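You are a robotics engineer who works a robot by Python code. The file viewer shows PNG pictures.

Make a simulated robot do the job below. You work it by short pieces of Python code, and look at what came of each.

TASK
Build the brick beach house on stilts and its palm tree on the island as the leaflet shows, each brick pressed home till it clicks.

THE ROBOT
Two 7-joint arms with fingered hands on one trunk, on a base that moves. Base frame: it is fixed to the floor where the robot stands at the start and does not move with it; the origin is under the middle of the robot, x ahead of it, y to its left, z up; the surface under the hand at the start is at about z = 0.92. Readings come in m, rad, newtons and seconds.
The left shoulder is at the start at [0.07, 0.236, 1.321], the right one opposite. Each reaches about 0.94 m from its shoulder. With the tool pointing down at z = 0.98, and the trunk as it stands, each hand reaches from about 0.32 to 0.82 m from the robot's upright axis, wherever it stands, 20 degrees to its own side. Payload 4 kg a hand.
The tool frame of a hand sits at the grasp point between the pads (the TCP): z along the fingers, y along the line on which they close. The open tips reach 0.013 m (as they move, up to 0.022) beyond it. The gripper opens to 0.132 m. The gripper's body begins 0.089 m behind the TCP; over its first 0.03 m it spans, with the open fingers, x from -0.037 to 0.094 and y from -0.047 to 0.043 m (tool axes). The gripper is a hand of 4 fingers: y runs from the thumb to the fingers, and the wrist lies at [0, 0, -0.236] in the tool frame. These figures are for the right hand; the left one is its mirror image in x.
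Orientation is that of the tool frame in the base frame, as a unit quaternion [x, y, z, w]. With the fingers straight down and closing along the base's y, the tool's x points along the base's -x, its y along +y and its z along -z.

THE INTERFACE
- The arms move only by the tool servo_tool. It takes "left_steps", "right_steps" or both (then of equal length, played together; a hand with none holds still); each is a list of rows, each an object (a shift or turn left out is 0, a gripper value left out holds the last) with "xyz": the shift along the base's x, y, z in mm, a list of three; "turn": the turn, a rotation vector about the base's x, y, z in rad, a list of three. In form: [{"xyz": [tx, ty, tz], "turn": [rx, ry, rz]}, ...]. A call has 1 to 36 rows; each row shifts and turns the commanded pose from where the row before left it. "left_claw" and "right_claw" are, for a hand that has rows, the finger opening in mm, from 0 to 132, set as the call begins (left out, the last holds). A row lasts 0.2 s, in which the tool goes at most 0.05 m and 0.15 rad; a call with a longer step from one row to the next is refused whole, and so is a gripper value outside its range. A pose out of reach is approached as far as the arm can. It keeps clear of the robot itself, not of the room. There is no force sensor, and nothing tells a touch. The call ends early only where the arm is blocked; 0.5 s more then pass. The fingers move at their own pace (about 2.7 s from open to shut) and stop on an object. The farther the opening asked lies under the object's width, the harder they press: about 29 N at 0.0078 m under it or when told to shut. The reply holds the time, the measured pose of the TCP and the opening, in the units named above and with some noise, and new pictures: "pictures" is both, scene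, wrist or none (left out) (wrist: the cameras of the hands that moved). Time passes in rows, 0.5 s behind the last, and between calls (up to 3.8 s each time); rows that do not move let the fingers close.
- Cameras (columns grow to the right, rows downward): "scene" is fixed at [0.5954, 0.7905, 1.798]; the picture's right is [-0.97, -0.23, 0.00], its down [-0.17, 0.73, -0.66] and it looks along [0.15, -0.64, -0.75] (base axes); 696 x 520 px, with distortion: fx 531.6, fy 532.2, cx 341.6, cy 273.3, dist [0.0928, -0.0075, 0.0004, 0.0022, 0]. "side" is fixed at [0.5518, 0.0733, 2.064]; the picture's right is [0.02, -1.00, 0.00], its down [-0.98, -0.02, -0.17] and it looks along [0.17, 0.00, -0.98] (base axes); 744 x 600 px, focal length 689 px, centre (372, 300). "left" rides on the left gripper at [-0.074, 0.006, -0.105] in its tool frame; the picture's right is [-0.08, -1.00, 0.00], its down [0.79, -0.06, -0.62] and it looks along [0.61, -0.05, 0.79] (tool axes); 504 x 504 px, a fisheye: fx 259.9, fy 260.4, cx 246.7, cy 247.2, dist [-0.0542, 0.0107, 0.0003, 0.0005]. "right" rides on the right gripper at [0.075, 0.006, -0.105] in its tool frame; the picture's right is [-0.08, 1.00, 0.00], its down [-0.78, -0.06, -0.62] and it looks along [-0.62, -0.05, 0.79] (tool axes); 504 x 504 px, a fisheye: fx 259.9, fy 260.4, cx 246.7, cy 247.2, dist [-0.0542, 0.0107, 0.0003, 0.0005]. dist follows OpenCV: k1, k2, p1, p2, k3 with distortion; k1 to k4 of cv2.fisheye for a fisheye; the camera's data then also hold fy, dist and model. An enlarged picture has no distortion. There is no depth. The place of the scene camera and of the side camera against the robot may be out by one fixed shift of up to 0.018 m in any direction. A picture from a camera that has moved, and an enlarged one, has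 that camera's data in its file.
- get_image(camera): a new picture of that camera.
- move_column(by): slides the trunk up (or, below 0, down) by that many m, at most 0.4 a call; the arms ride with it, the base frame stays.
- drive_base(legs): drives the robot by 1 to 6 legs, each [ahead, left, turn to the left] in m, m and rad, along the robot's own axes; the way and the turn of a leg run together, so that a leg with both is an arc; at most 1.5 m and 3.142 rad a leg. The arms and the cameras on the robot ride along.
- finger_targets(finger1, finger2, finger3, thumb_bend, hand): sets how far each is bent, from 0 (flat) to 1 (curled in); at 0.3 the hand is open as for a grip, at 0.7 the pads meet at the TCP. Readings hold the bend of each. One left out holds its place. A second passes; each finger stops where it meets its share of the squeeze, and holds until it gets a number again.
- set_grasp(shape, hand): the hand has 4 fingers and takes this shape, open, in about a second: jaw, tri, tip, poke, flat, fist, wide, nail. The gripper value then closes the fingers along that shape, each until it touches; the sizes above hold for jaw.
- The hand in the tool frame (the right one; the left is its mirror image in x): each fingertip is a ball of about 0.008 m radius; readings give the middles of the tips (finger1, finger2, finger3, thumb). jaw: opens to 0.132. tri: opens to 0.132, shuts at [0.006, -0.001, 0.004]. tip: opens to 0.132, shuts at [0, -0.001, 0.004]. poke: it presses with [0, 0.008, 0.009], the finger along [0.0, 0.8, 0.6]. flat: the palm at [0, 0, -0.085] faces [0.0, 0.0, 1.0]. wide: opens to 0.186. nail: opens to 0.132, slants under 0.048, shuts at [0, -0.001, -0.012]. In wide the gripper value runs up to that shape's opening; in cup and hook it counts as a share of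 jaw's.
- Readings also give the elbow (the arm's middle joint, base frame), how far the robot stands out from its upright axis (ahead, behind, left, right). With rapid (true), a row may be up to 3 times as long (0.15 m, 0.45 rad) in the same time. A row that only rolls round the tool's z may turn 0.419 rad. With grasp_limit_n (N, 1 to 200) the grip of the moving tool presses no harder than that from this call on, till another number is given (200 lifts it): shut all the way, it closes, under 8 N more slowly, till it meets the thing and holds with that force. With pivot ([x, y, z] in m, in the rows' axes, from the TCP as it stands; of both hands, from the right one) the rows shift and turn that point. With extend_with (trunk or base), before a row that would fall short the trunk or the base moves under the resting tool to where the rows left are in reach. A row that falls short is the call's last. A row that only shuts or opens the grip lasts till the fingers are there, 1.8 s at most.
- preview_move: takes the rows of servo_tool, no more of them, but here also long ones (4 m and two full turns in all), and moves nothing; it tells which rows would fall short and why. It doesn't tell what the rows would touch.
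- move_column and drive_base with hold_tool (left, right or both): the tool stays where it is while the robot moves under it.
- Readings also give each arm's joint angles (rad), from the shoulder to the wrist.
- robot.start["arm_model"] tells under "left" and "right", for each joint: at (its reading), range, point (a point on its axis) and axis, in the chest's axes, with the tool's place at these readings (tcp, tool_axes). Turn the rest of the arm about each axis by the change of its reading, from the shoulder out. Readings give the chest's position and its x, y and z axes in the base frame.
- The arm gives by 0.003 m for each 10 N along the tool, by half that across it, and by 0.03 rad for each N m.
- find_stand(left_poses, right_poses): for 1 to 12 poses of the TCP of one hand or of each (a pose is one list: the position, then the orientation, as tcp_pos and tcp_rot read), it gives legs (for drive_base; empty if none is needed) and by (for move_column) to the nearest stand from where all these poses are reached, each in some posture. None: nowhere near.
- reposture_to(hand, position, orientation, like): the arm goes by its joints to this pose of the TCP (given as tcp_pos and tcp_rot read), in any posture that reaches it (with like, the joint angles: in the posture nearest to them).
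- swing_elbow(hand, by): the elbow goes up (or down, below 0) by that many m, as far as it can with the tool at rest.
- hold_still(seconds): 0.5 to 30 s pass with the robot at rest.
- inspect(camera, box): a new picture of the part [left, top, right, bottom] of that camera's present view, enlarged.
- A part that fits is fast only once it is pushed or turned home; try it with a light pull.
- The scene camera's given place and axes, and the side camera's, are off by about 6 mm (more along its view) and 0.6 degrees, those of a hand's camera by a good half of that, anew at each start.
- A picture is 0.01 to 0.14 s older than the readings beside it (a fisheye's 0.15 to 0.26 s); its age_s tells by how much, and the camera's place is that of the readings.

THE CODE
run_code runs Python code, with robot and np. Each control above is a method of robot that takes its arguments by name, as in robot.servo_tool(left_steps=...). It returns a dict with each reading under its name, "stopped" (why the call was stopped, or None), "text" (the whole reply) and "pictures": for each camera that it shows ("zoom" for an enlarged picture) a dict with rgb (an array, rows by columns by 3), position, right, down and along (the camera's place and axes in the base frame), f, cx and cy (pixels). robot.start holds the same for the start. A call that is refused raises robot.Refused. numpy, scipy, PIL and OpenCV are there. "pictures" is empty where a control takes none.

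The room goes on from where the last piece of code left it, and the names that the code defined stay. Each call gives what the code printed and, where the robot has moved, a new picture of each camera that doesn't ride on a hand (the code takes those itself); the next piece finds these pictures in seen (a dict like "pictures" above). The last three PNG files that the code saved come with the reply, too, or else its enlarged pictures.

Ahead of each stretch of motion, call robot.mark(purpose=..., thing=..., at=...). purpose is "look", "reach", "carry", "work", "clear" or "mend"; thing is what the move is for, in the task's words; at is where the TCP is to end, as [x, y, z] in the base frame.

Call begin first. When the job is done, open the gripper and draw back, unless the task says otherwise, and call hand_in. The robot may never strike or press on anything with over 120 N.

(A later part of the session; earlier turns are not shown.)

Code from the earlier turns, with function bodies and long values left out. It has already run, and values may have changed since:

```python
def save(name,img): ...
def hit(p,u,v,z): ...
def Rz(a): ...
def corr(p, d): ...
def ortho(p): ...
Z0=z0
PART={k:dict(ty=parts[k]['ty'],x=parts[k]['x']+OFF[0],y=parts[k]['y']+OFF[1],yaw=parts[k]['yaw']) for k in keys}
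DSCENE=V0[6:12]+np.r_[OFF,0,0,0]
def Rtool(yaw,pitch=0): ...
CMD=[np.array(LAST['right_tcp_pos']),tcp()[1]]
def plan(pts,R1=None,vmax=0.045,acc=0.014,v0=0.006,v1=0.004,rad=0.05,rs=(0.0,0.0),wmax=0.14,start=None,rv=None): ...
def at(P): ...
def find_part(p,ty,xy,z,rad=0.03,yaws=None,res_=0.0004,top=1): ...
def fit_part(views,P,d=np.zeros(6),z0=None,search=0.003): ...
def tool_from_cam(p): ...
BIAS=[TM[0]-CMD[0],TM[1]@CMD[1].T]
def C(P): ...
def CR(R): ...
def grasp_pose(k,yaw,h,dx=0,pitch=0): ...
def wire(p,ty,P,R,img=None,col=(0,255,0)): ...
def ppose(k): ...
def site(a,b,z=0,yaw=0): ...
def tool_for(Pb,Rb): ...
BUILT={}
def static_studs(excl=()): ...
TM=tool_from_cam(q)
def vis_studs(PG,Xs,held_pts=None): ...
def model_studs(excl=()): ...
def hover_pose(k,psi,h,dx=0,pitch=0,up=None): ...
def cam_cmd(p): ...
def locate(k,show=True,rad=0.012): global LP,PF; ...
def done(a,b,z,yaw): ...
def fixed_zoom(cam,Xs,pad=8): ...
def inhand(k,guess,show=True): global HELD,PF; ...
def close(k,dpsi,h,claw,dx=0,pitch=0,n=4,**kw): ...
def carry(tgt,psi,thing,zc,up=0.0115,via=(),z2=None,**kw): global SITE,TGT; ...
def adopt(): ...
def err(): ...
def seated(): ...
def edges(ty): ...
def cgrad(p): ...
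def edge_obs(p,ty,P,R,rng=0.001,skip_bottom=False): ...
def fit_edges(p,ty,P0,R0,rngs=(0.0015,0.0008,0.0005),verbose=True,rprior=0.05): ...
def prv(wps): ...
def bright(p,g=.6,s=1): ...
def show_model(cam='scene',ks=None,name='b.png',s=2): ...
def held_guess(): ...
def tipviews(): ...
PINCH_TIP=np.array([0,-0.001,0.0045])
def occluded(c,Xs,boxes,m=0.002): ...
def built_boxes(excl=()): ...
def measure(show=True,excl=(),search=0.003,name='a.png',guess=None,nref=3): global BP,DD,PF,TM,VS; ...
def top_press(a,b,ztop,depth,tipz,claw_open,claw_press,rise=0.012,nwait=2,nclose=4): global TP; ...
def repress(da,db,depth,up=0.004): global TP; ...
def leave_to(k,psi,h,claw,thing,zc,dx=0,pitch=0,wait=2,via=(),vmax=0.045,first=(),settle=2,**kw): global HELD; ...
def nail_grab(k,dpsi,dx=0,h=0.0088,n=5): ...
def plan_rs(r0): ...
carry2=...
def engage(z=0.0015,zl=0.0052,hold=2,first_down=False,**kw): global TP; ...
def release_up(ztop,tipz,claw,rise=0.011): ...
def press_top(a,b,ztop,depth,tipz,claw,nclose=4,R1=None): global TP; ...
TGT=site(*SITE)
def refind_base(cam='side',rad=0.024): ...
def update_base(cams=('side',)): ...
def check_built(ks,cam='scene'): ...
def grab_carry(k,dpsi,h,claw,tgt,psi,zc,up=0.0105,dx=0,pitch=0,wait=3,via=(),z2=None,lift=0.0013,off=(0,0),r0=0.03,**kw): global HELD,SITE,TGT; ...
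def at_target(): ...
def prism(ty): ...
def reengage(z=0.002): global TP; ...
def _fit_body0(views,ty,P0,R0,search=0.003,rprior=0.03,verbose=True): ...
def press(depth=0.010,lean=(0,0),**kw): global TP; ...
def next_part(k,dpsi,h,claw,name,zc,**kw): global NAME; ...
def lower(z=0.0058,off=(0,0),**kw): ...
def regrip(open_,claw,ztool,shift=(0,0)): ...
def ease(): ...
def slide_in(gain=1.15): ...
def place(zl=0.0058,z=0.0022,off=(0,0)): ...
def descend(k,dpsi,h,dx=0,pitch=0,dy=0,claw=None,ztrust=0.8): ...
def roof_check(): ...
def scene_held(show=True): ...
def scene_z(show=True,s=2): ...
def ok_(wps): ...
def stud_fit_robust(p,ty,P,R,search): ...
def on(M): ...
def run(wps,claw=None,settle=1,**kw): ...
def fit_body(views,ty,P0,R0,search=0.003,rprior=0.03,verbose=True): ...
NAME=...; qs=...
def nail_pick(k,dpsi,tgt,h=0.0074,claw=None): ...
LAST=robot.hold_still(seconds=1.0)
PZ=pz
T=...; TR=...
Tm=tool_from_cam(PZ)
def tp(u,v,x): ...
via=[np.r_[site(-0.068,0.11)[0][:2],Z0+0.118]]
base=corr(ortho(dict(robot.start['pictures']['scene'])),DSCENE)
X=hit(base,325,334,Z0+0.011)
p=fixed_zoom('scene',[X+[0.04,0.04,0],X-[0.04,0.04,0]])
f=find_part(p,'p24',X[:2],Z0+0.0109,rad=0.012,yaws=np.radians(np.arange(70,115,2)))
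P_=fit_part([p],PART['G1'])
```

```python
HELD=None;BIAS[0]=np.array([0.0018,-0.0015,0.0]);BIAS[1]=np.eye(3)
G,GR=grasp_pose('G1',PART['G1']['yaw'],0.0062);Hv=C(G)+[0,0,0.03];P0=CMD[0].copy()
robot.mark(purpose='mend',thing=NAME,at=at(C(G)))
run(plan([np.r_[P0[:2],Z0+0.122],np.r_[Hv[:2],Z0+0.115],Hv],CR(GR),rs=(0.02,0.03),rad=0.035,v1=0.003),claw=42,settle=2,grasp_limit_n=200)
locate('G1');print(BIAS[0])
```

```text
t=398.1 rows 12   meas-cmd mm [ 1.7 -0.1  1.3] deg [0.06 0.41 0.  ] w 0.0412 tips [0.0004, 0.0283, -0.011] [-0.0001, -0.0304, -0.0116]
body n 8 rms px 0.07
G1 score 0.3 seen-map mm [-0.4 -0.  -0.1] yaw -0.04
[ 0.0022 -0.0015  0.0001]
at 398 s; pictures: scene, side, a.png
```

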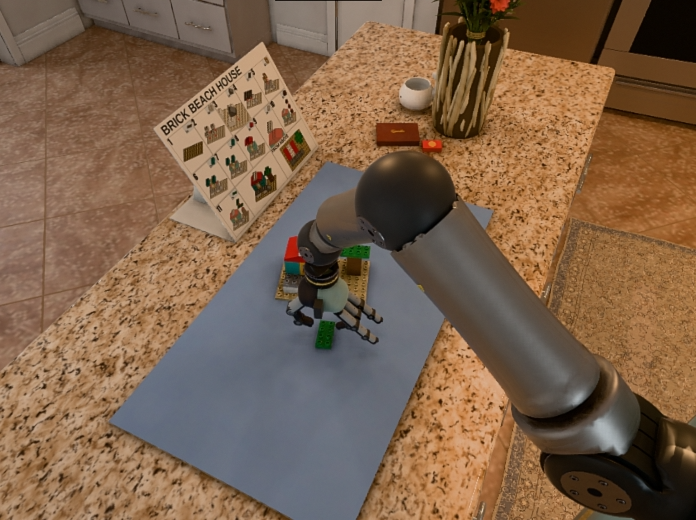

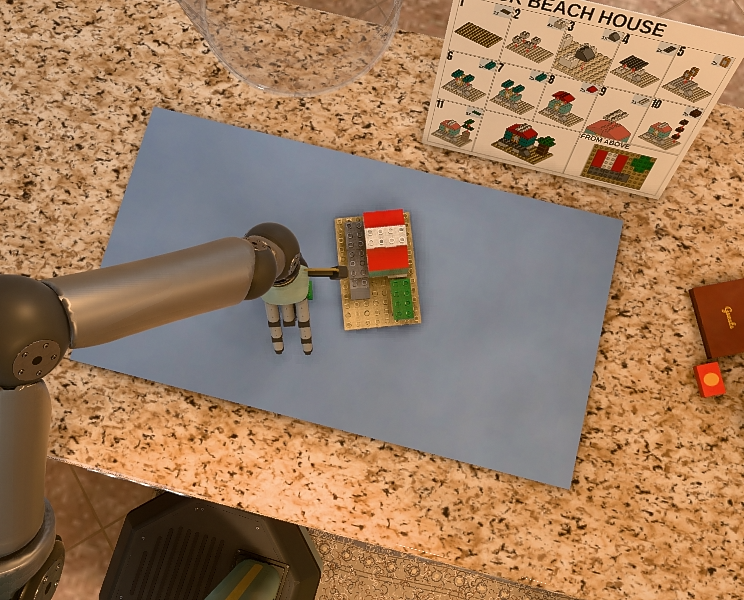

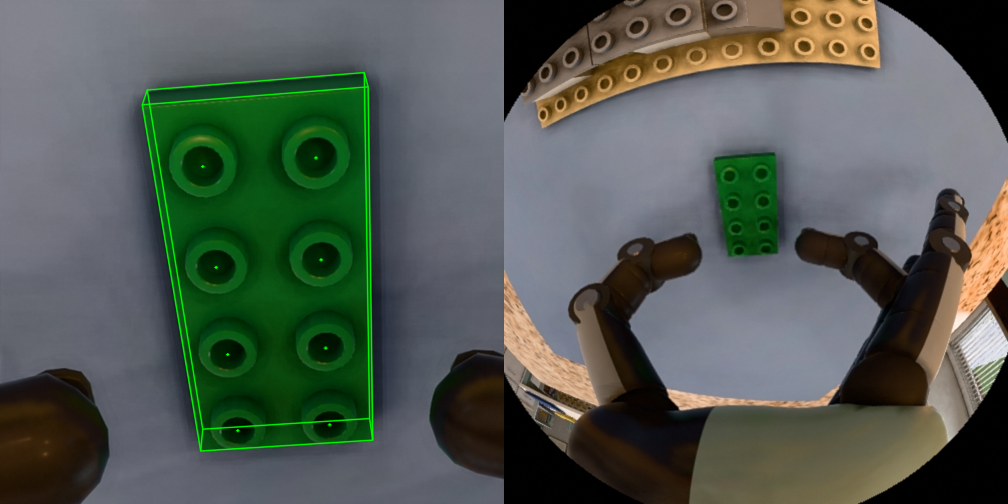

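```python
ok=descend('G1',0,0.006);print(ok,BIAS[0],(CMD[0][2]-Z0)*1000)
G,GR=grasp_pose('G1',PART['G1']['yaw'],0.006);d=C(G)-CMD[0]
if ok and np.hypot(d[0],d[1])<0.0018:
    run([(CMD[0]+[0,0,-0.0003],CMD[1])]*5,claw=0,grasp_limit_n=5,settle=0)
    inhand('G1',ppose('G1'));print(LAST['right_fingertips'])
    if 0.018<LAST['right_grip_width']<0.028 and HELD['P'][2]<0.0006:
        robot.mark(purpose='carry',thing=NAME,at=at(site(-0.064,-0.032,0.064)[0]))
        P0=CMD[0].copy();run([(P0+[0,0,z],CMD[1]) for z in(0.003,0.009,0.016)],settle=1)
        inhand('G1',held_guess());print(HELD['R'].round(3))
```

```text
t=399.8 rows 6   meas-cmd mm [ 2.  -0.3  1.1] deg [-0.1   0.53 -0.25] w 0.0412 tips [0.0004, 0.0283, -0.011] [-0.0001, -0.0304, -0.0116]
body n 8 rms px 0.16
G1 score 0.3 seen-map mm [-0.5  0.1 -0.1] yaw 0.06
left to go [-0.5  0.1 -0.1]
True [ 0.0027 -0.0015  0.0001] -2.0614780095382645
t=401.7 rows 5   meas-cmd mm [0.7 0.1 1.6] deg [-0.13  1.02 -0.25] w 0.0247 tips [-0.0007, 0.0177, -0.0107] [-0.0004, -0.0241, -0.0114]
body n 8 rms px 0.16
in tool [-0.8 -3.2 -0.8] moved [ 2.8  1.  -1.5] [ 0.4  0.2 -0.1]
[[0.0231, 0.0962, -0.0056], [-0.0007, 0.0177, -0.0107], [-0.0231, 0.0954, -0.0063], [-0.0004, -0.0241, -0.0114]]
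t=403.0 rows 4   meas-cmd mm [ 2.5 -0.2  0.4] deg [-0.1   0.37 -0.25] w 0.023 tips [-0.0003, 0.0197, -0.0094] [0.0002, -0.0231, -0.0118]
body n 8 rms px 0.24
in tool [-0.9 -2.2  1. ] moved [-1.  -0.1 -1.8] [-0.3 -0.9 -0.6]
[[-1.    -0.003  0.001]
 [-0.003  1.     0.022]
 [-0.001  0.022 -1.   ]]
at 403 s; pictures: scene, side, a.png, g.png
```

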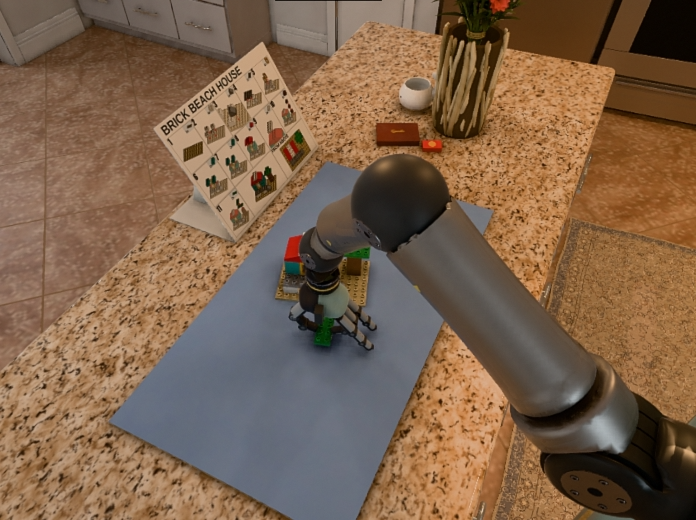

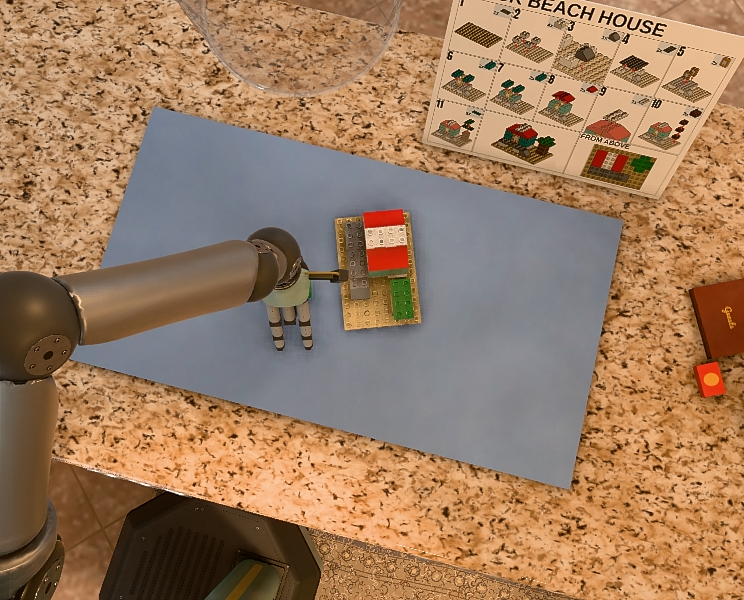

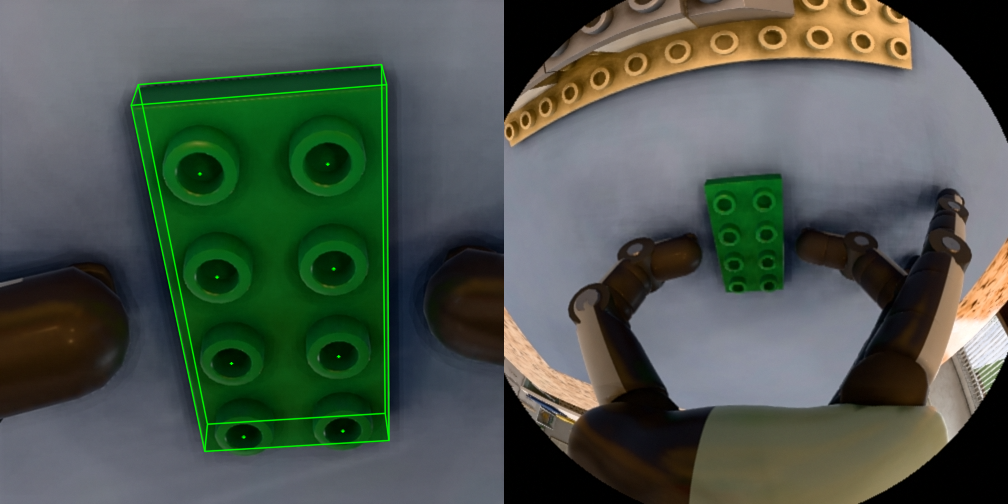

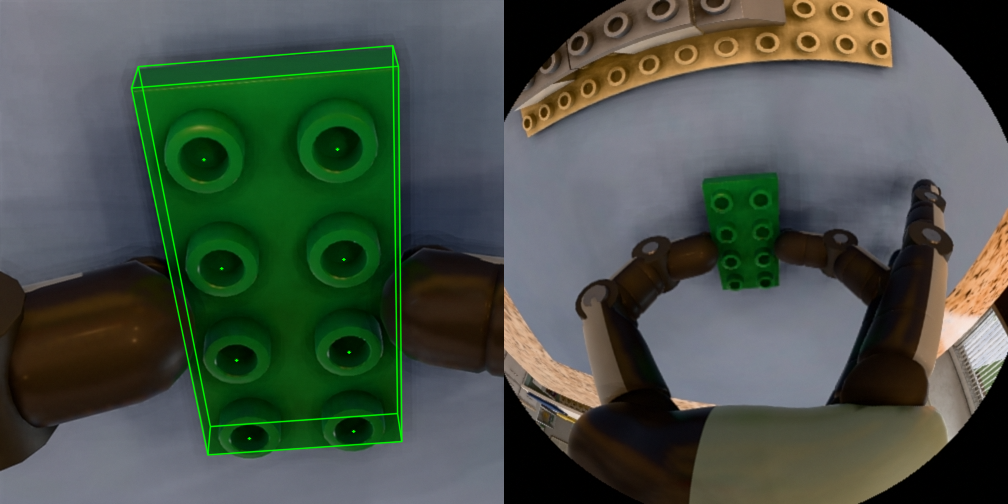

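```python
carry2((-0.064,-0.032,0.064),96.6,0.108,z2=0.112,rad=0.035,vmax=0.028,acc=0.007,bias=[0.002,-0.0013,0.0003],r0=0.02)
print(LAST['right_grip_width'])
measure(search=0.004)
```

```text
site (-0.064, -0.032, 0.064, 90) tool yaw 96.7
t=406.4 rows 17   meas-cmd mm [ 1.1 -0.6  0.4] deg [-0.03  0.37 -0.1 ] w 0.0228 tips [-0.0003, 0.0197, -0.0094] [0.0002, -0.0238, -0.0123]
0.0228
pnp n 17 d [-1.37  0.43 -2.25  1.11  0.84 -0.58] rms 0.32
body n 8 rms px 0.12
ERR mm [ 0.53 -1.01 10.69] deg [-0.13  0.48 -0.18] | in tool [-0.8 -2.9  0.9] | tool-cmd [ 1.9 -1.9  0.2]
at 406 s; pictures: scene, side, a.png
```

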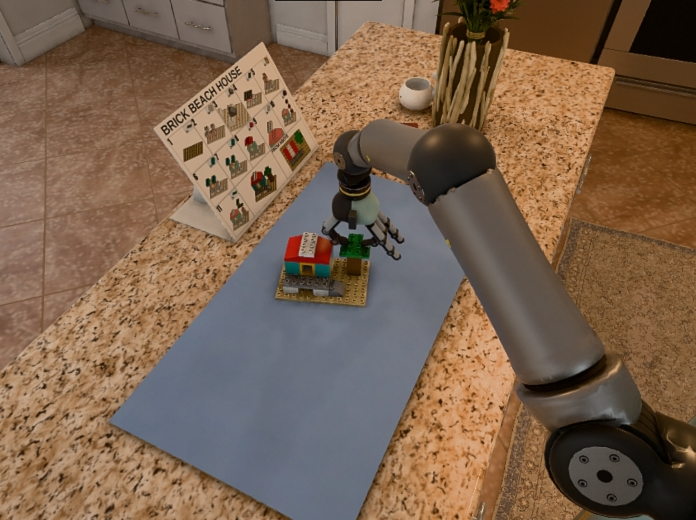

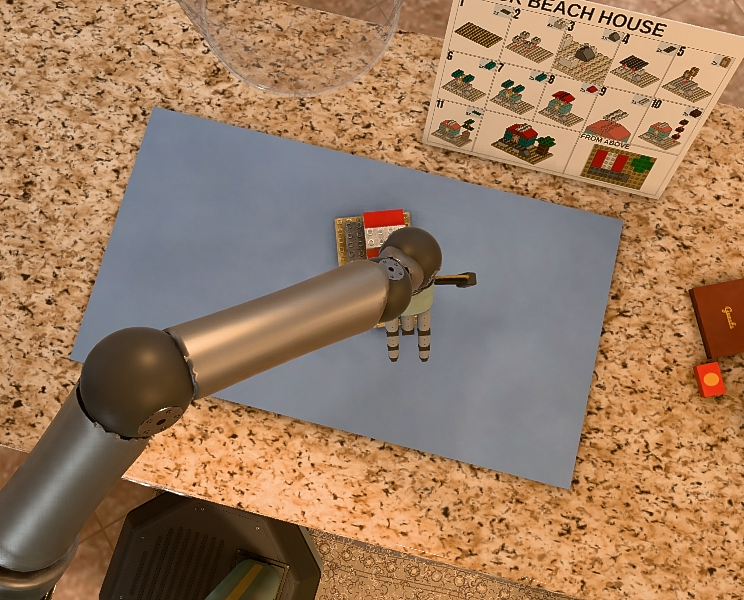

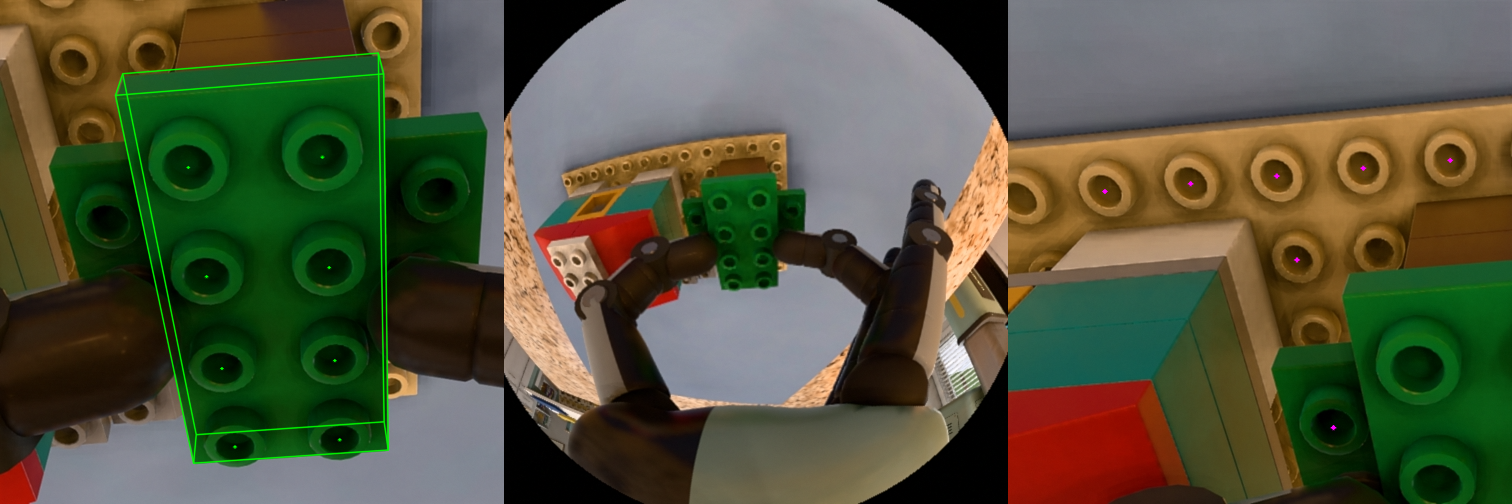

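```python
LSET=np.array([0.0019,-0.0019,0.0004])
ok=place(off=(-0.0001,0));print(ok)
```

```text
t=407.3 rows 4   meas-cmd mm [ 2.1  0.2 -0.6] deg [-0.44  0.42 -0.36] w 0.0228 tips [-0.0003, 0.0197, -0.0094] [0.0002, -0.0238, -0.0123]
pnp n 19 d [-1.83  0.34 -2.68 -0.92 -1.02 -0.67] rms 0.31
body n 8 rms px 0.17
ERR mm [-0.82  0.68  5.74] deg [-0.22 -0.01 -0.17] | in tool [-0.8 -2.9  0.9] | tool-cmd [ 1.1 -1.3  0.2]
t=408.4 rows 5   meas-cmd mm [1.6 0.2 1.6] deg [ 0.18  0.1  -0.14] w 0.023 tips [-0.0003, 0.0197, -0.0094] [0.0002, -0.0238, -0.0123]
pnp n 18 d [-0.68  1.35 -1.76 -3.24 -1.67 -0.69] rms 0.3
body n 8 rms px 0.14
ERR mm [ 0.07 -0.1   3.74] deg [ 0.15 -0.48  0.16] | in tool [-0.7 -2.8  0.8] | tool-cmd [ 1.2 -1.3  1.7]
True
at 408 s; pictures: scene, side, a.png
```

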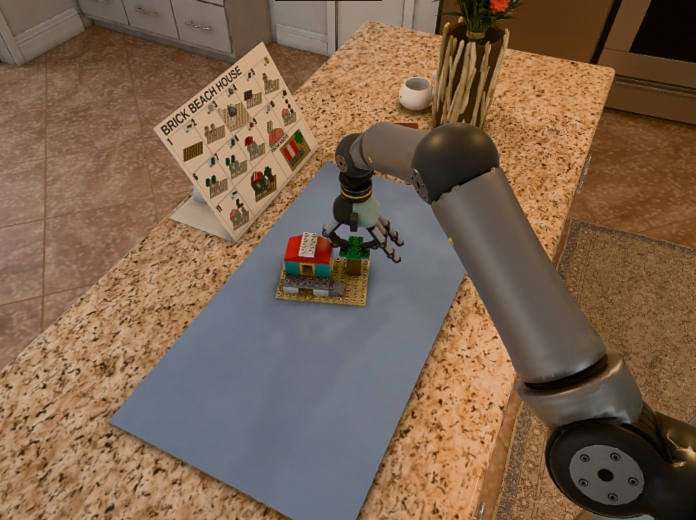

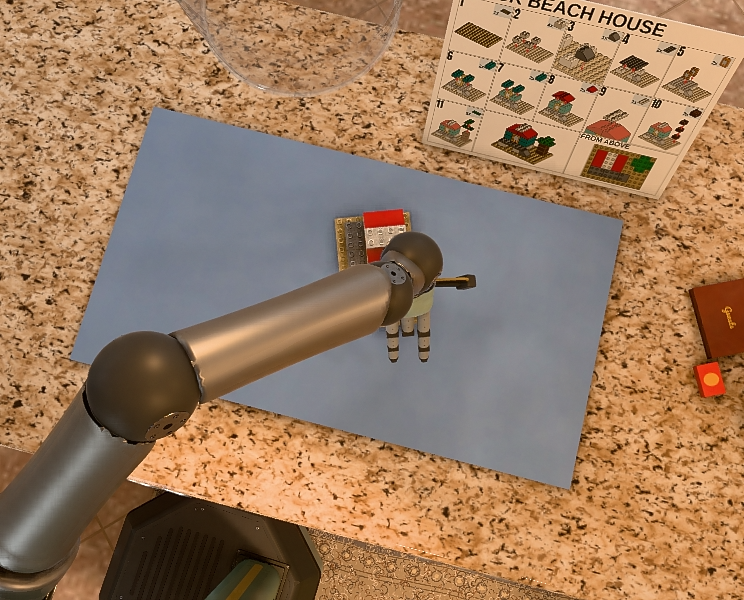

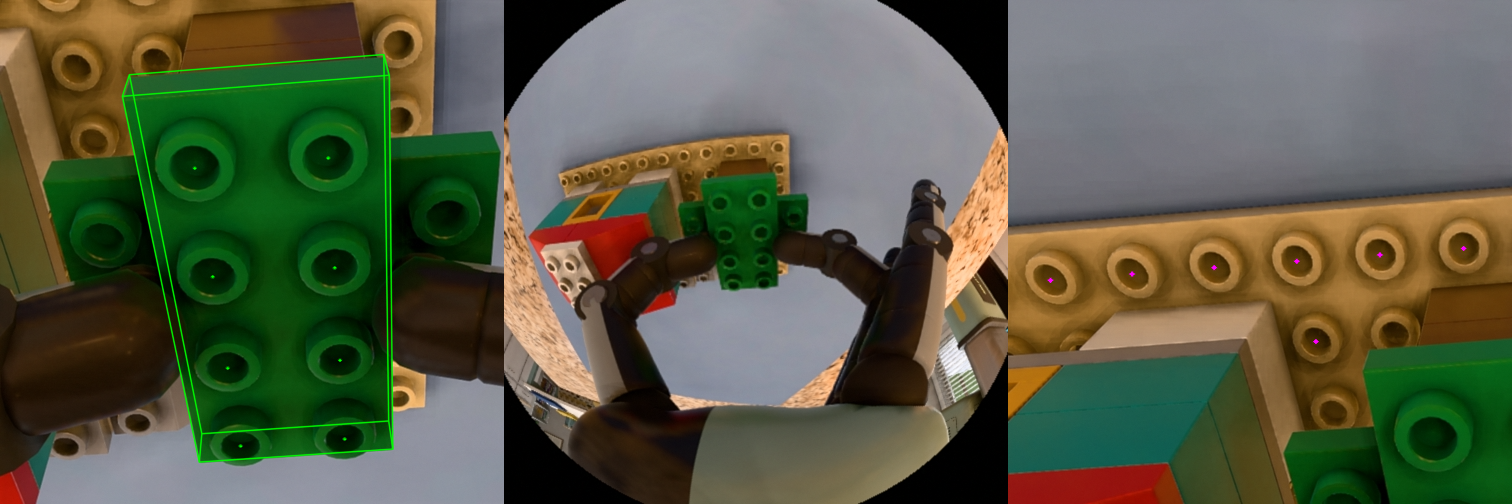

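```python
adopt();BIAS[0][2]=0.0005;T,TR=tool_for(*TGT);TP=(C(T),CR(TR))
robot.mark(purpose='work',thing=NAME,at=at(C(T)))
run([(TP[0]+[0,0,z],TP[1]) for z in (0.0,-0.003,-0.006,-0.008)],grasp_limit_n=10,claw=0,settle=2)
measure(guess=(TGT[0]+[0,0,0.001],TGT[1]),search=0.003);print(LAST['right_fingertips']);scene_z()
```

```text
t=409.7 rows 6   meas-cmd mm [ 1.7 -1.3  8.5] deg [-0.19 -0.31  0.02] w 0.0255 tips [0.0, 0.0194, -0.0117] [0.0002, -0.0238, -0.0123]
pnp n 20 d [-0.77  1.27 -2.35 -5.16 -1.2  -1.05] rms 0.39
body n 8 rms px 0.14
ERR mm [-0.03 -0.12  1.9 ] deg [ 0.48  3.29 -0.03] | in tool [-0.9 -3.  -0.8] | tool-cmd [ 1.  -1.7  8.8]
[[0.0233, 0.0847, 0.0004], [0.0, 0.0194, -0.0117], [-0.0228, 0.0835, 0.0021], [0.0002, -0.0238, -0.0123]]
pnp n 57 d [ 0.21 -0.41 -0.5  -0.03  0.03 -0.13] rms 0.06
stud ab [ 0.008 -0.024] dz 1.65 res px 1.2
stud ab [-0.008 -0.024] dz 2.55 res px 1.45
stud ab [ 0.008 -0.008] dz 1.8 res px 1.42
stud ab [-0.008 -0.008] dz 2.5 res px 1.62
stud ab [0.008 0.008] dz 1.85 res px 1.2
stud ab [-0.008  0.008] dz 2.75 res px 1.41
stud ab [0.008 0.024] dz 1.85 res px 1.4
stud ab [-0.008  0.024] dz 2.8 res px 1.62
at 410 s; pictures: scene, side, a.png, b.png
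```

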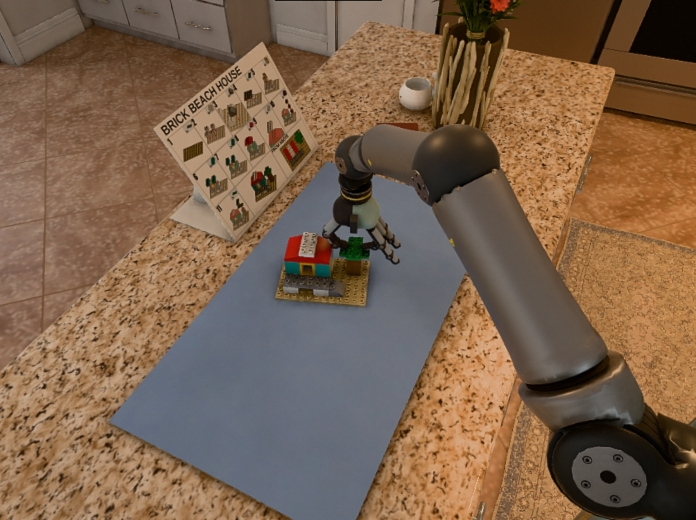

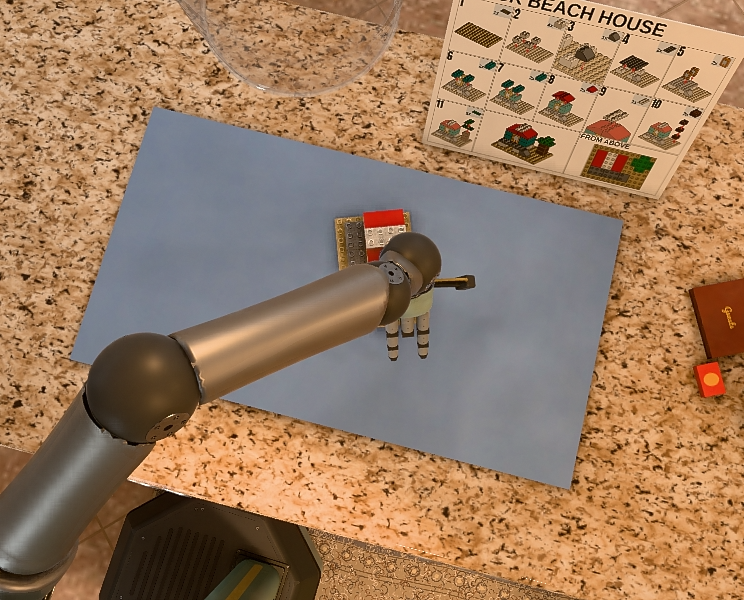

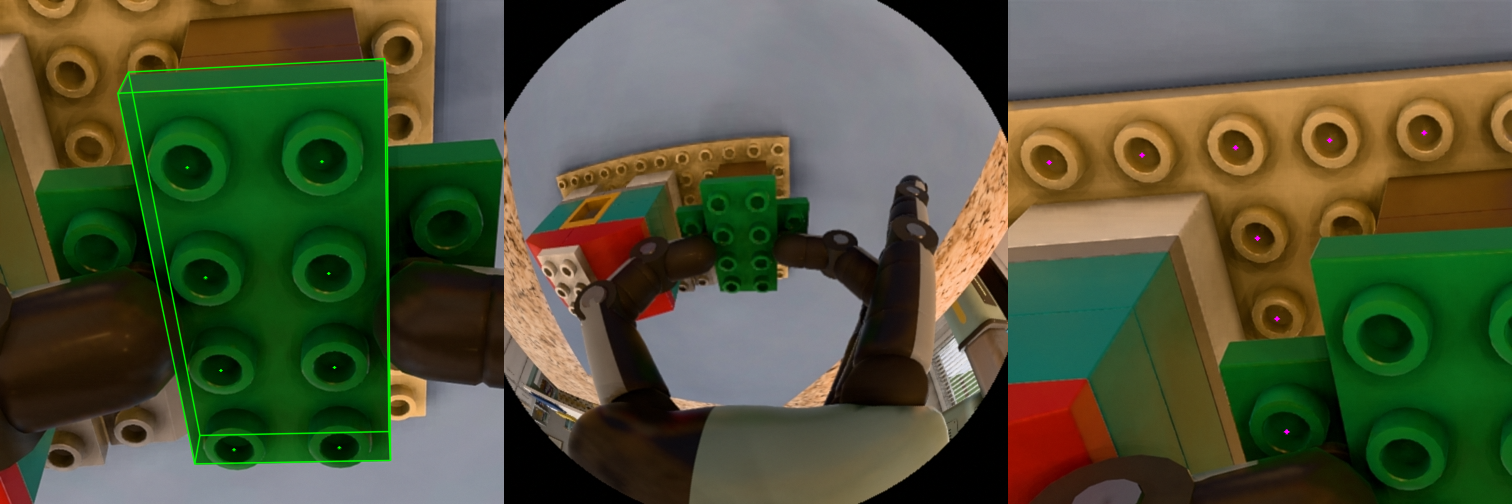

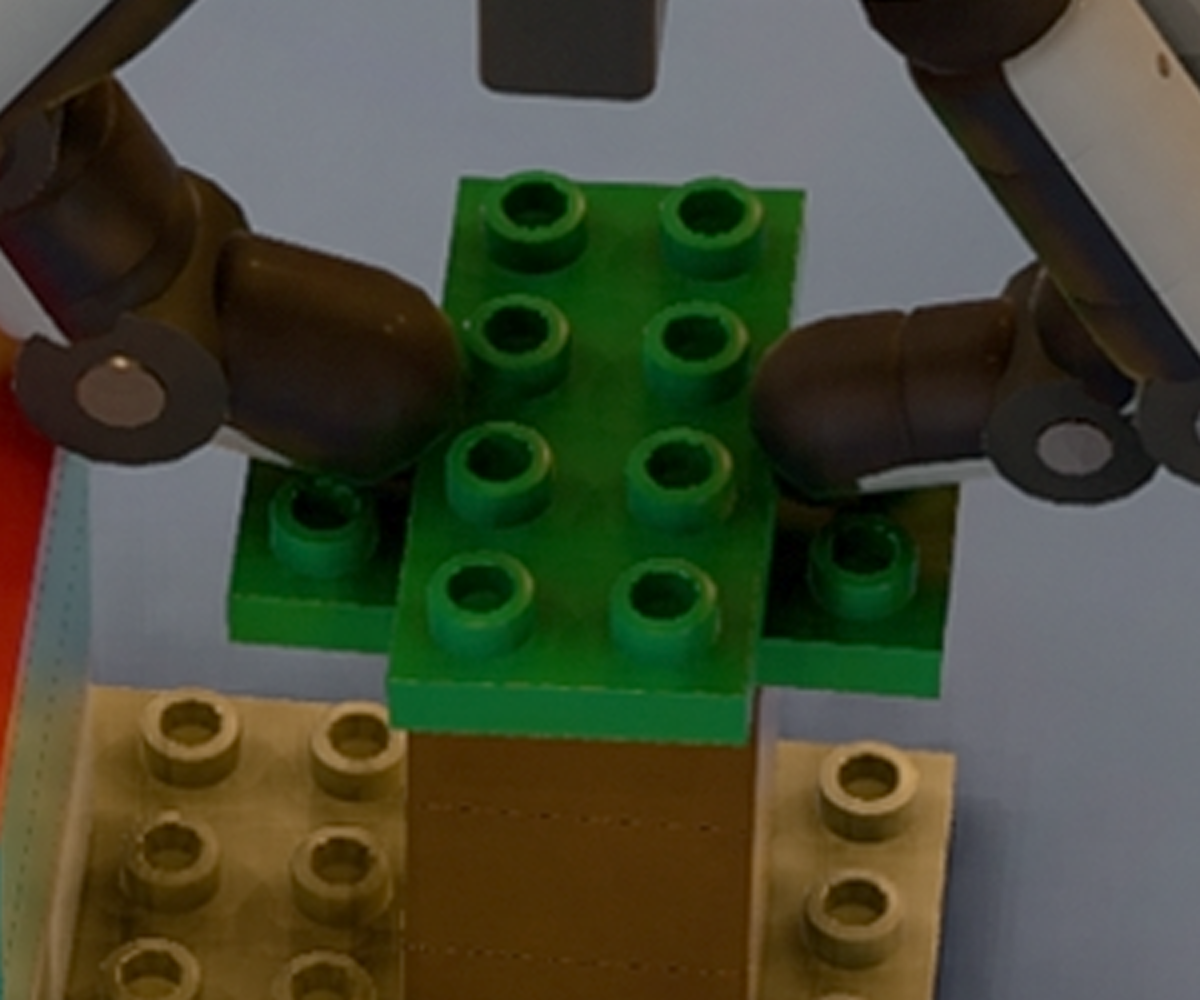

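```python
Pn=np.r_[CMD[0][:2],TM[0][2]-0.0003];R0=CMD[1]
robot.mark(purpose='clear',thing=NAME,at=at(Pn))
run([((CMD[0]+Pn)/2,R0),(Pn,R0)],settle=0)
zt=site(0,0,0.122)[0][2];Ru=Rtool(PART['base']['yaw']+np.pi/2)
run([(Pn+[0,0,0.0003],R0),(Pn+[0,0,0.0015],R0),(Pn+[0,0,0.008],R0),(Pn+[0,0,0.028],Ru),(np.r_[Pn[:2],zt-0.006],Ru),(np.r_[Pn[:2],zt],Ru)],claw=34,settle=0,grasp_limit_n=200)
robot.mark(purpose='work',thing=NAME,at=at(site(-0.072,-0.032,0.0869)[0]))
LAST=robot.set_grasp(shape='tip',hand='right');PINCH=PINCH_TIP
BIAS[0]=np.array([0.0012,-0.0013,0.0003]);BIAS[1]=np.eye(3)
measure(guess=(TGT[0]+[0,0,0.002],TGT[1]));scene_z(show=False)
```

```text
t=410.6 rows 2   meas-cmd mm [ 1.5 -1.7  1.9] deg [ 0.04 -0.05 -0.05] w 0.0237 tips [0.0007, 0.0186, -0.0106] [0.0002, -0.0238, -0.0123]
t=413.1 rows 6   meas-cmd mm [ 1.2 -1.7  0.2] deg [-0.11  0.56 -0.09] w 0.0337 tips [-0.0004, 0.0246, -0.0095] [-0.0001, -0.027, -0.0123]
pnp n 45 d [-0.41 -0.77 -2.   -1.3  -1.35 -0.26] rms 0.42
body n 8 rms px 0.04
ERR mm [-0.06 -0.43  2.13] deg [ 0.3   3.   -0.05] | in tool [-1.1 -3.8 56.1] | tool-cmd [ 0.7 -2.1  0.1]
pnp n 60 d [ 0.31 -0.55 -0.68  0.03 -0.06 -0.29] rms 0.07
stud ab [ 0.008 -0.024] dz 1.6 res px 1.29
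stud ab [-0.008 -0.024] dz 2.45 res px 1.35
stud ab [ 0.008 -0.008] dz 1.7 res px 1.36
stud ab [-0.008 -0.008] dz 2.45 res px 1.41
stud ab [0.008 0.008] dz 1.85 res px 1.32
stud ab [-0.008  0.008] dz 2.65 res px 1.46
stud ab [0.008 0.024] dz 1.95 res px 1.42
stud ab [-0.008  0.024] dz 2.75 res px 1.57
at 414 s; pictures: scene, side, a.png
```

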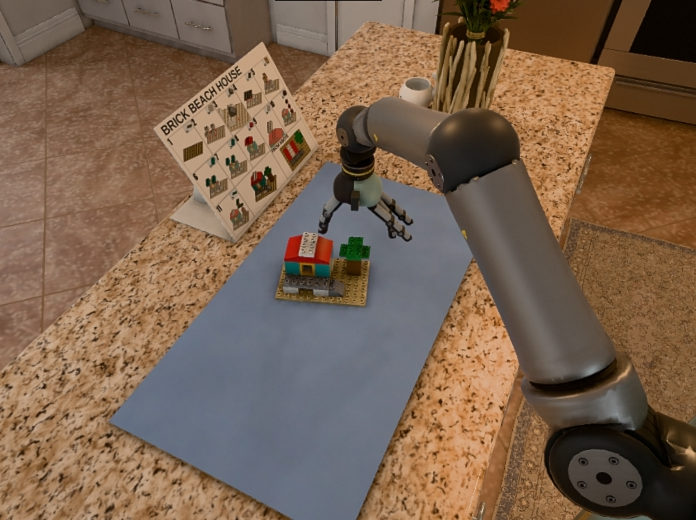

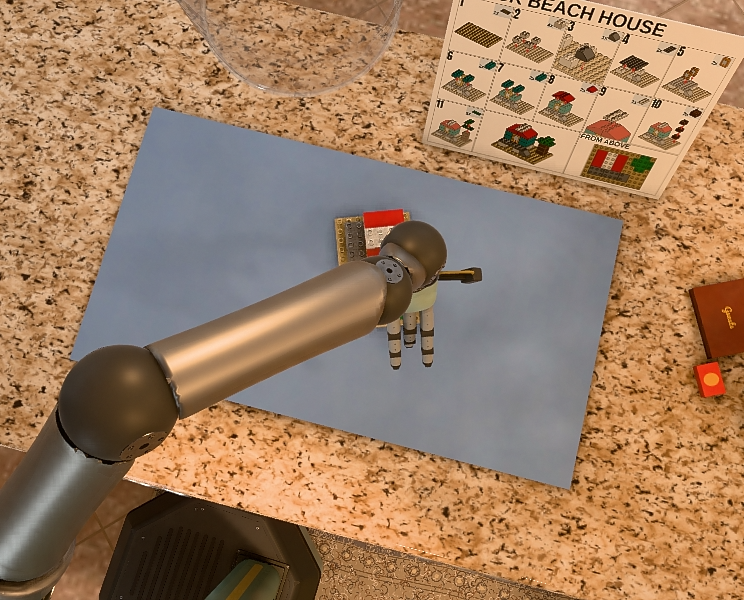

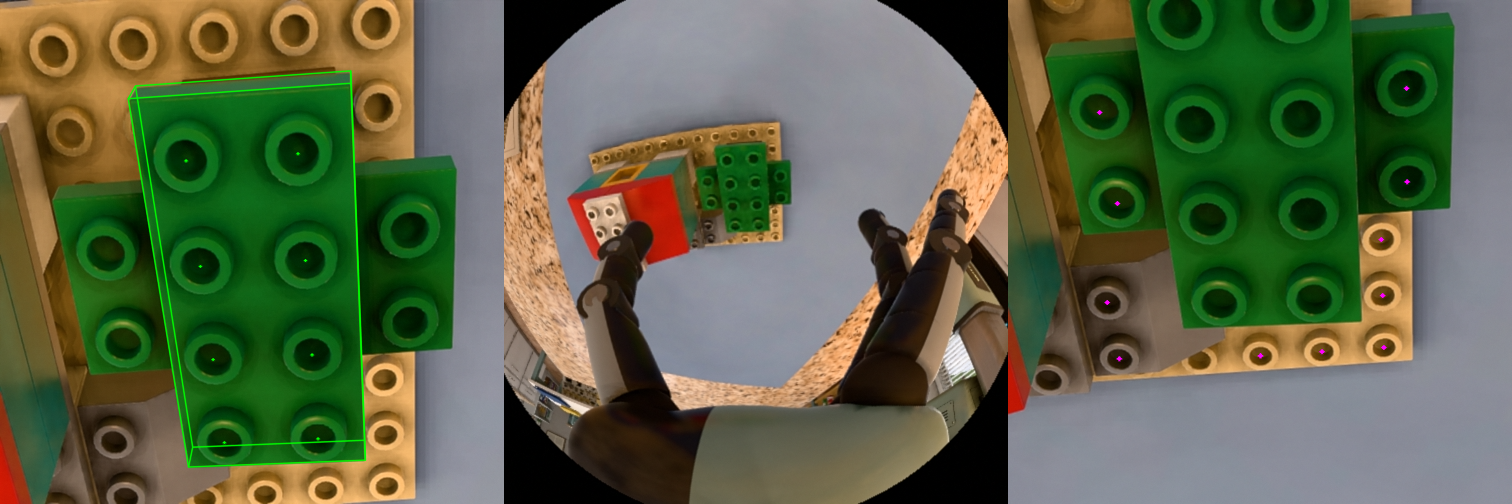

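```python
BIAS[0]=np.array([0.001,-0.0016,0.0002])
press_top(-0.071,-0.032,0.0741,0.012,0.0128,0,nclose=8)
scene_z();measure(guess=TGT,show=False)
```

```text
t=423.3 rows 21   meas-cmd mm [ 0.7 -1.2 13.1] deg [-0.1   0.4  -0.09] w 0.0001 tips [0.0003, 0.0015, 0.0032] [-0.0004, -0.0086, 0.003]
pnp n 60 d [ 0.36 -0.5  -0.68 -0.02  0.05 -0.23] rms 0.07
stud ab [-0.008 -0.024] dz 0.25 res px 0.11
stud ab [-0.008  0.008] dz -0.05 res px 0.51
stud ab [0.008 0.024] dz 0.2 res px 0.4
stud ab [-0.008  0.024] dz 0.1 res px 0.39
pnp n 18 d [-0.07  1.89 -1.48 -5.88  0.2  -2.59] rms 0.34
body n 5 rms px 0.29
ERR mm [ 0.08 -0.55  0.57] deg [-0.1  -0.17 -0.15] | in tool [ 0.  -9.3 22.2] | tool-cmd [-0.1 -1.8 11.9]
at 423 s; pictures: scene, side, b.png
```

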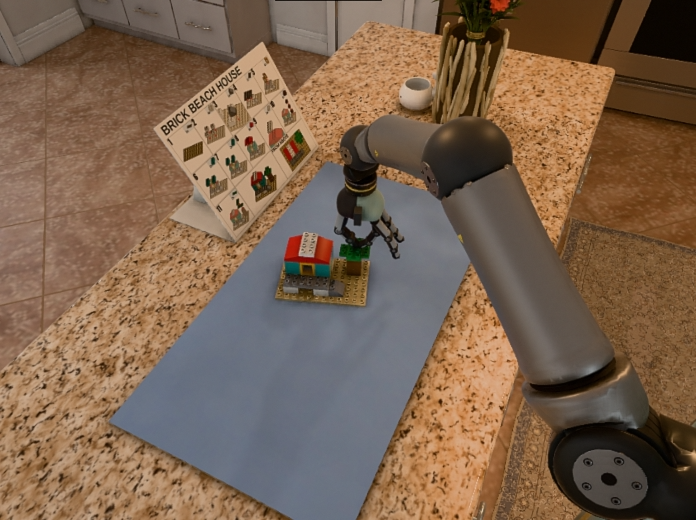

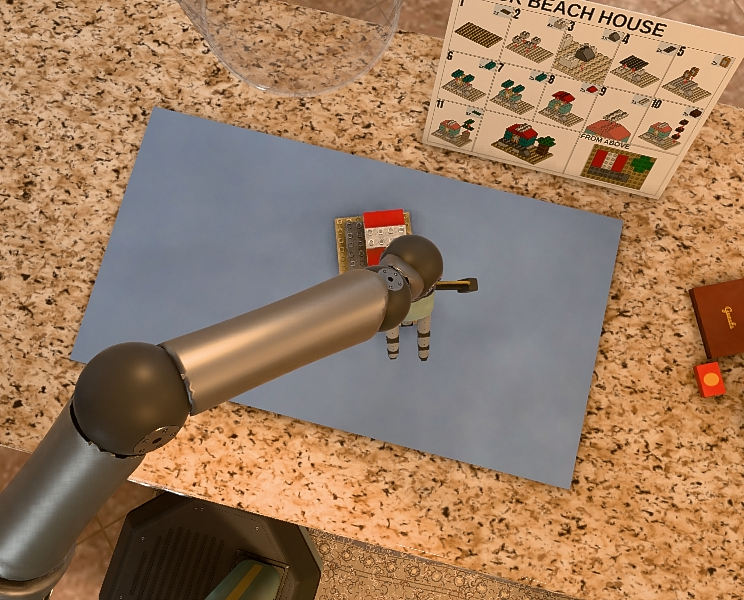

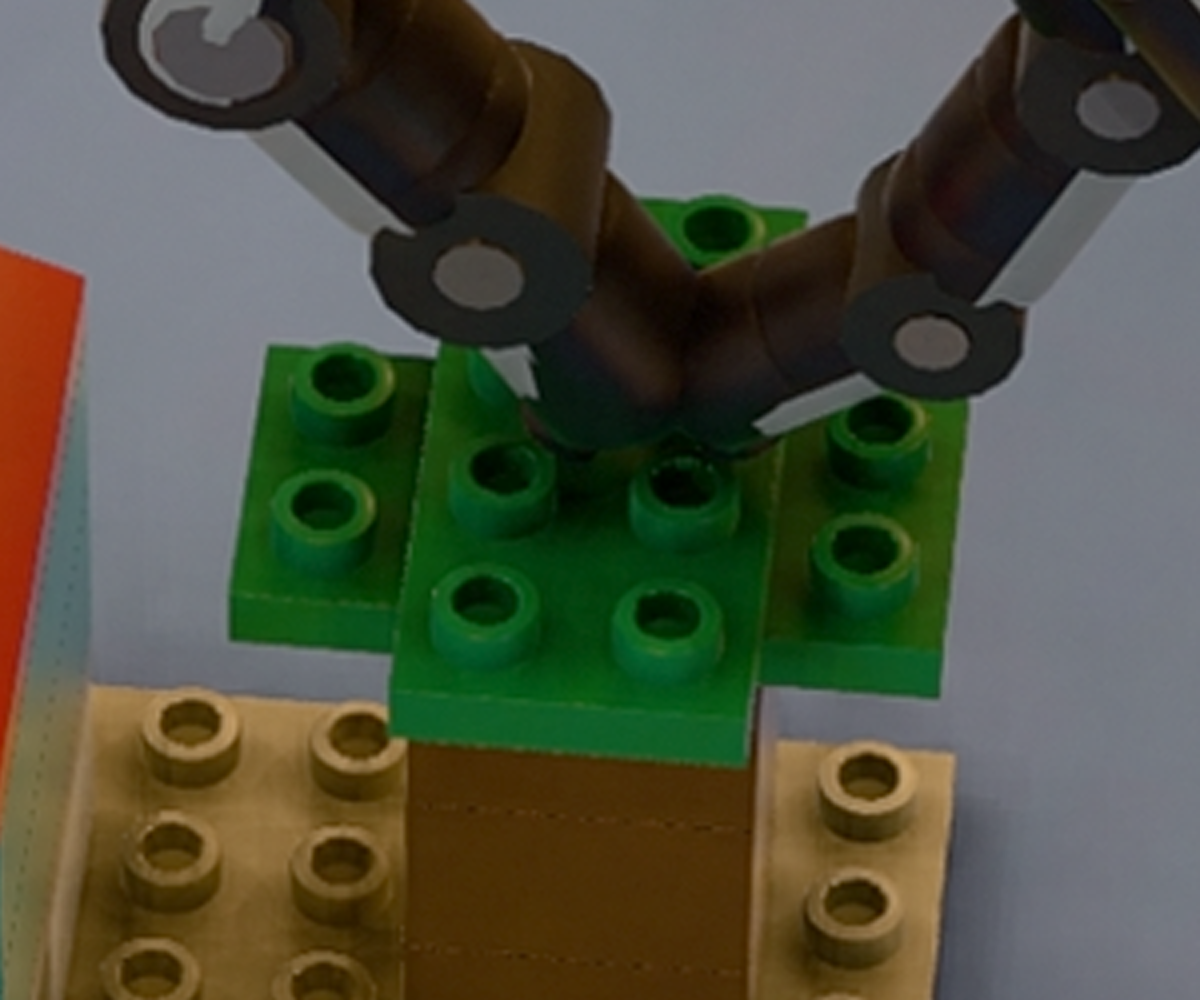

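```python
done(*SITE)
robot.mark(purpose='clear',thing=NAME,at=at(np.r_[TP[0][:2],site(0,0,0.125)[0][2]]))
run([(TP[0]+[0,0,-0.005],CMD[1]),(TP[0]+[0,0,0.008],CMD[1])],settle=0)
run(plan([np.r_[TP[0][:2],site(0,0,0.125)[0][2]]],vmax=0.02,v0=0.008,v1=0.004),claw=70,settle=2)
BUILT.pop('G1');measure(guess=TGT);at_target();scene_z(show=False);done(*SITE)
```

```text
t=424.2 rows 2   meas-cmd mm [ 2.6 -0.9  0.2] deg [-0.03  0.49 -0.09] w 0.0001 tips [-0.0001, 0.0027, 0.0045] [0.0003, -0.0069, 0.0015]
t=425.6 rows 5   meas-cmd mm [2.1 0.2 0.1] deg [-0.02  0.32 -0.09] w 0.0692 tips [0.0005, 0.0415, 0.0063] [-0.0007, -0.0445, 0.0025]
pnp n 45 d [ 0.18  1.01 -1.42 -1.87 -2.05 -1.26] rms 0.47
body n 8 rms px 0.04
ERR mm [ 0.06 -0.33  0.19] deg [ 0.    0.07 -0.14] | in tool [ 0.2 -7.8 60.8] | tool-cmd [ 1.6 -1.4 -0.2]
studs vs seated (mm, in plane): [[0.0, -0.05], [0.01, -0.0], [0.03, -0.04], [0.05, -0.0], [0.08, -0.06], [0.09, -0.0], [0.11, -0.06], [0.12, -0.02]]
pnp n 60 d [ 0.32 -0.54 -0.65  0.07 -0.09 -0.36] rms 0.07
stud ab [ 0.008 -0.024] dz 0.2 res px 0.02
stud ab [-0.008 -0.024] dz 0.15 res px 0.14
stud ab [ 0.008 -0.008] dz 0.25 res px 0.13
stud ab [-0.008 -0.008] dz 0.25 res px 0.09
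stud ab [0.008 0.008] dz 0.2 res px 0.34
stud ab [-0.008  0.008] dz 0.25 res px 0.34
stud ab [0.008 0.024] dz 0.25 res px 0.35
stud ab [-0.008  0.024] dz 0.25 res px 0.47
at 426 s; pictures: scene, side, a.png
```

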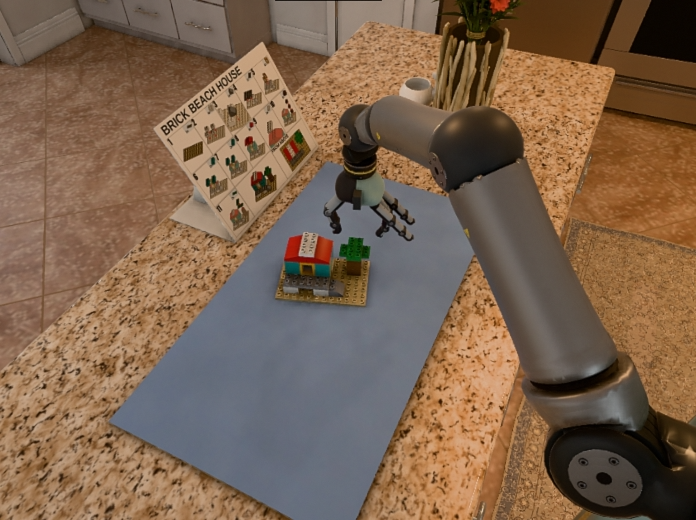

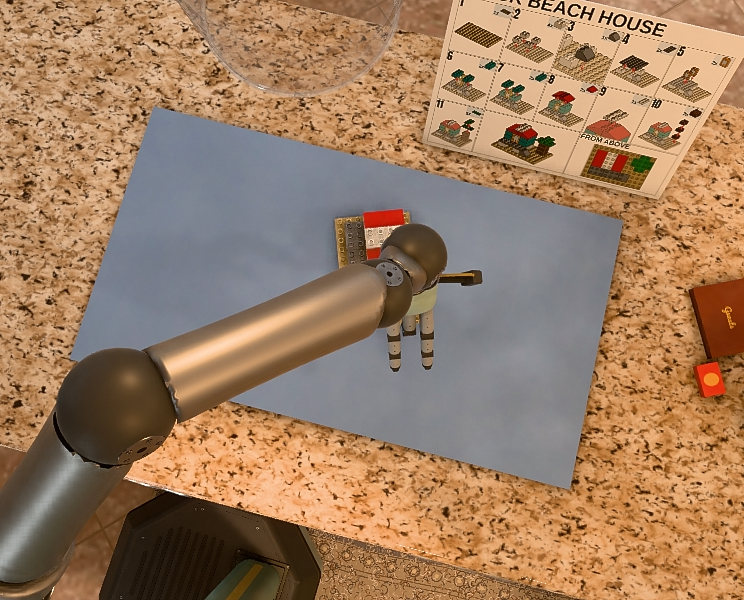

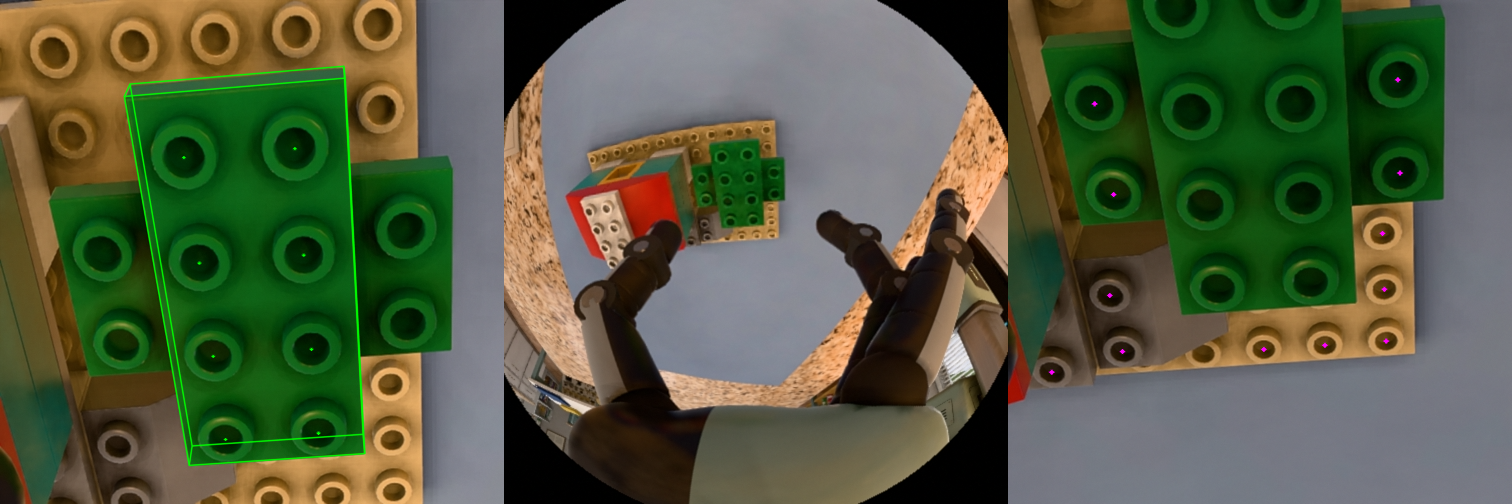

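```python
Pe=np.array([0.58,0.12,Z0+0.19]);Re=Rtool(np.radians(60))
robot.mark(purpose='clear',thing='finished beach house and palm tree',at=at(Pe))
run(plan([CMD[0]+[-0.02,0,0.04],Pe],Re,rs=(0.03,0.0),rad=0.03,vmax=0.035,v1=0.004),claw=132,settle=1)
update_base(('side','scene'));qs=check_built(list(BUILT));print(PART['base'],len(BUILT))
save('b.png',bright(qs[0],.7,2)['rgb']);save('c.png',bright(qs[1],.8,1.5)['rgb'])
```

```text
Traceback (most recent call last):
  File "code174", line 3, in <module>
    run(plan([CMD[0]+[-0.02,0,0.04],Pe],Re,rs=(0.03,0.0),rad=0.03,vmax=0.035,v1=0.004),claw=132,settle=1)
    ~~~^^^^^^^^^^^^^^^^^^^^^^^^^^^^^^^^^^^^^^^^^^^^^^^^^^^^^^^^^^^^^^^^^^^^^^^^^^^^^^^^^^^^^^^^^^^^^^^^^^
  File "code155", line 6, in run
    return _run0(list(wps)+[wps[-1]]*settle,claw=claw,**kw)
  File "code22", line 40, in run
    if 'every row is in reach' not in t: raise RuntimeError(t)
                                         ^^^^^^^^^^^^^^^^^^^^^
RuntimeError: right hand would fall short: row 4, 5, 6, 7, 8 (row 4: joint 2, 3 at its end (1 is at the shoulder); short by 0.009 m and 0.035 rad; the last pose is in reach with the trunk moved by 0.1 m; with extend_with the robot looks for a place from which the rows are in reach)
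right fingertips at the last pose, as now bent (base frame): [[0.481, 0.151, 1.132], [0.545, 0.14, 1.114], [0.505, 0.19, 1.132], [0.62, 0.097, 1.116]]
at 426 s; pictures: scene, side
```

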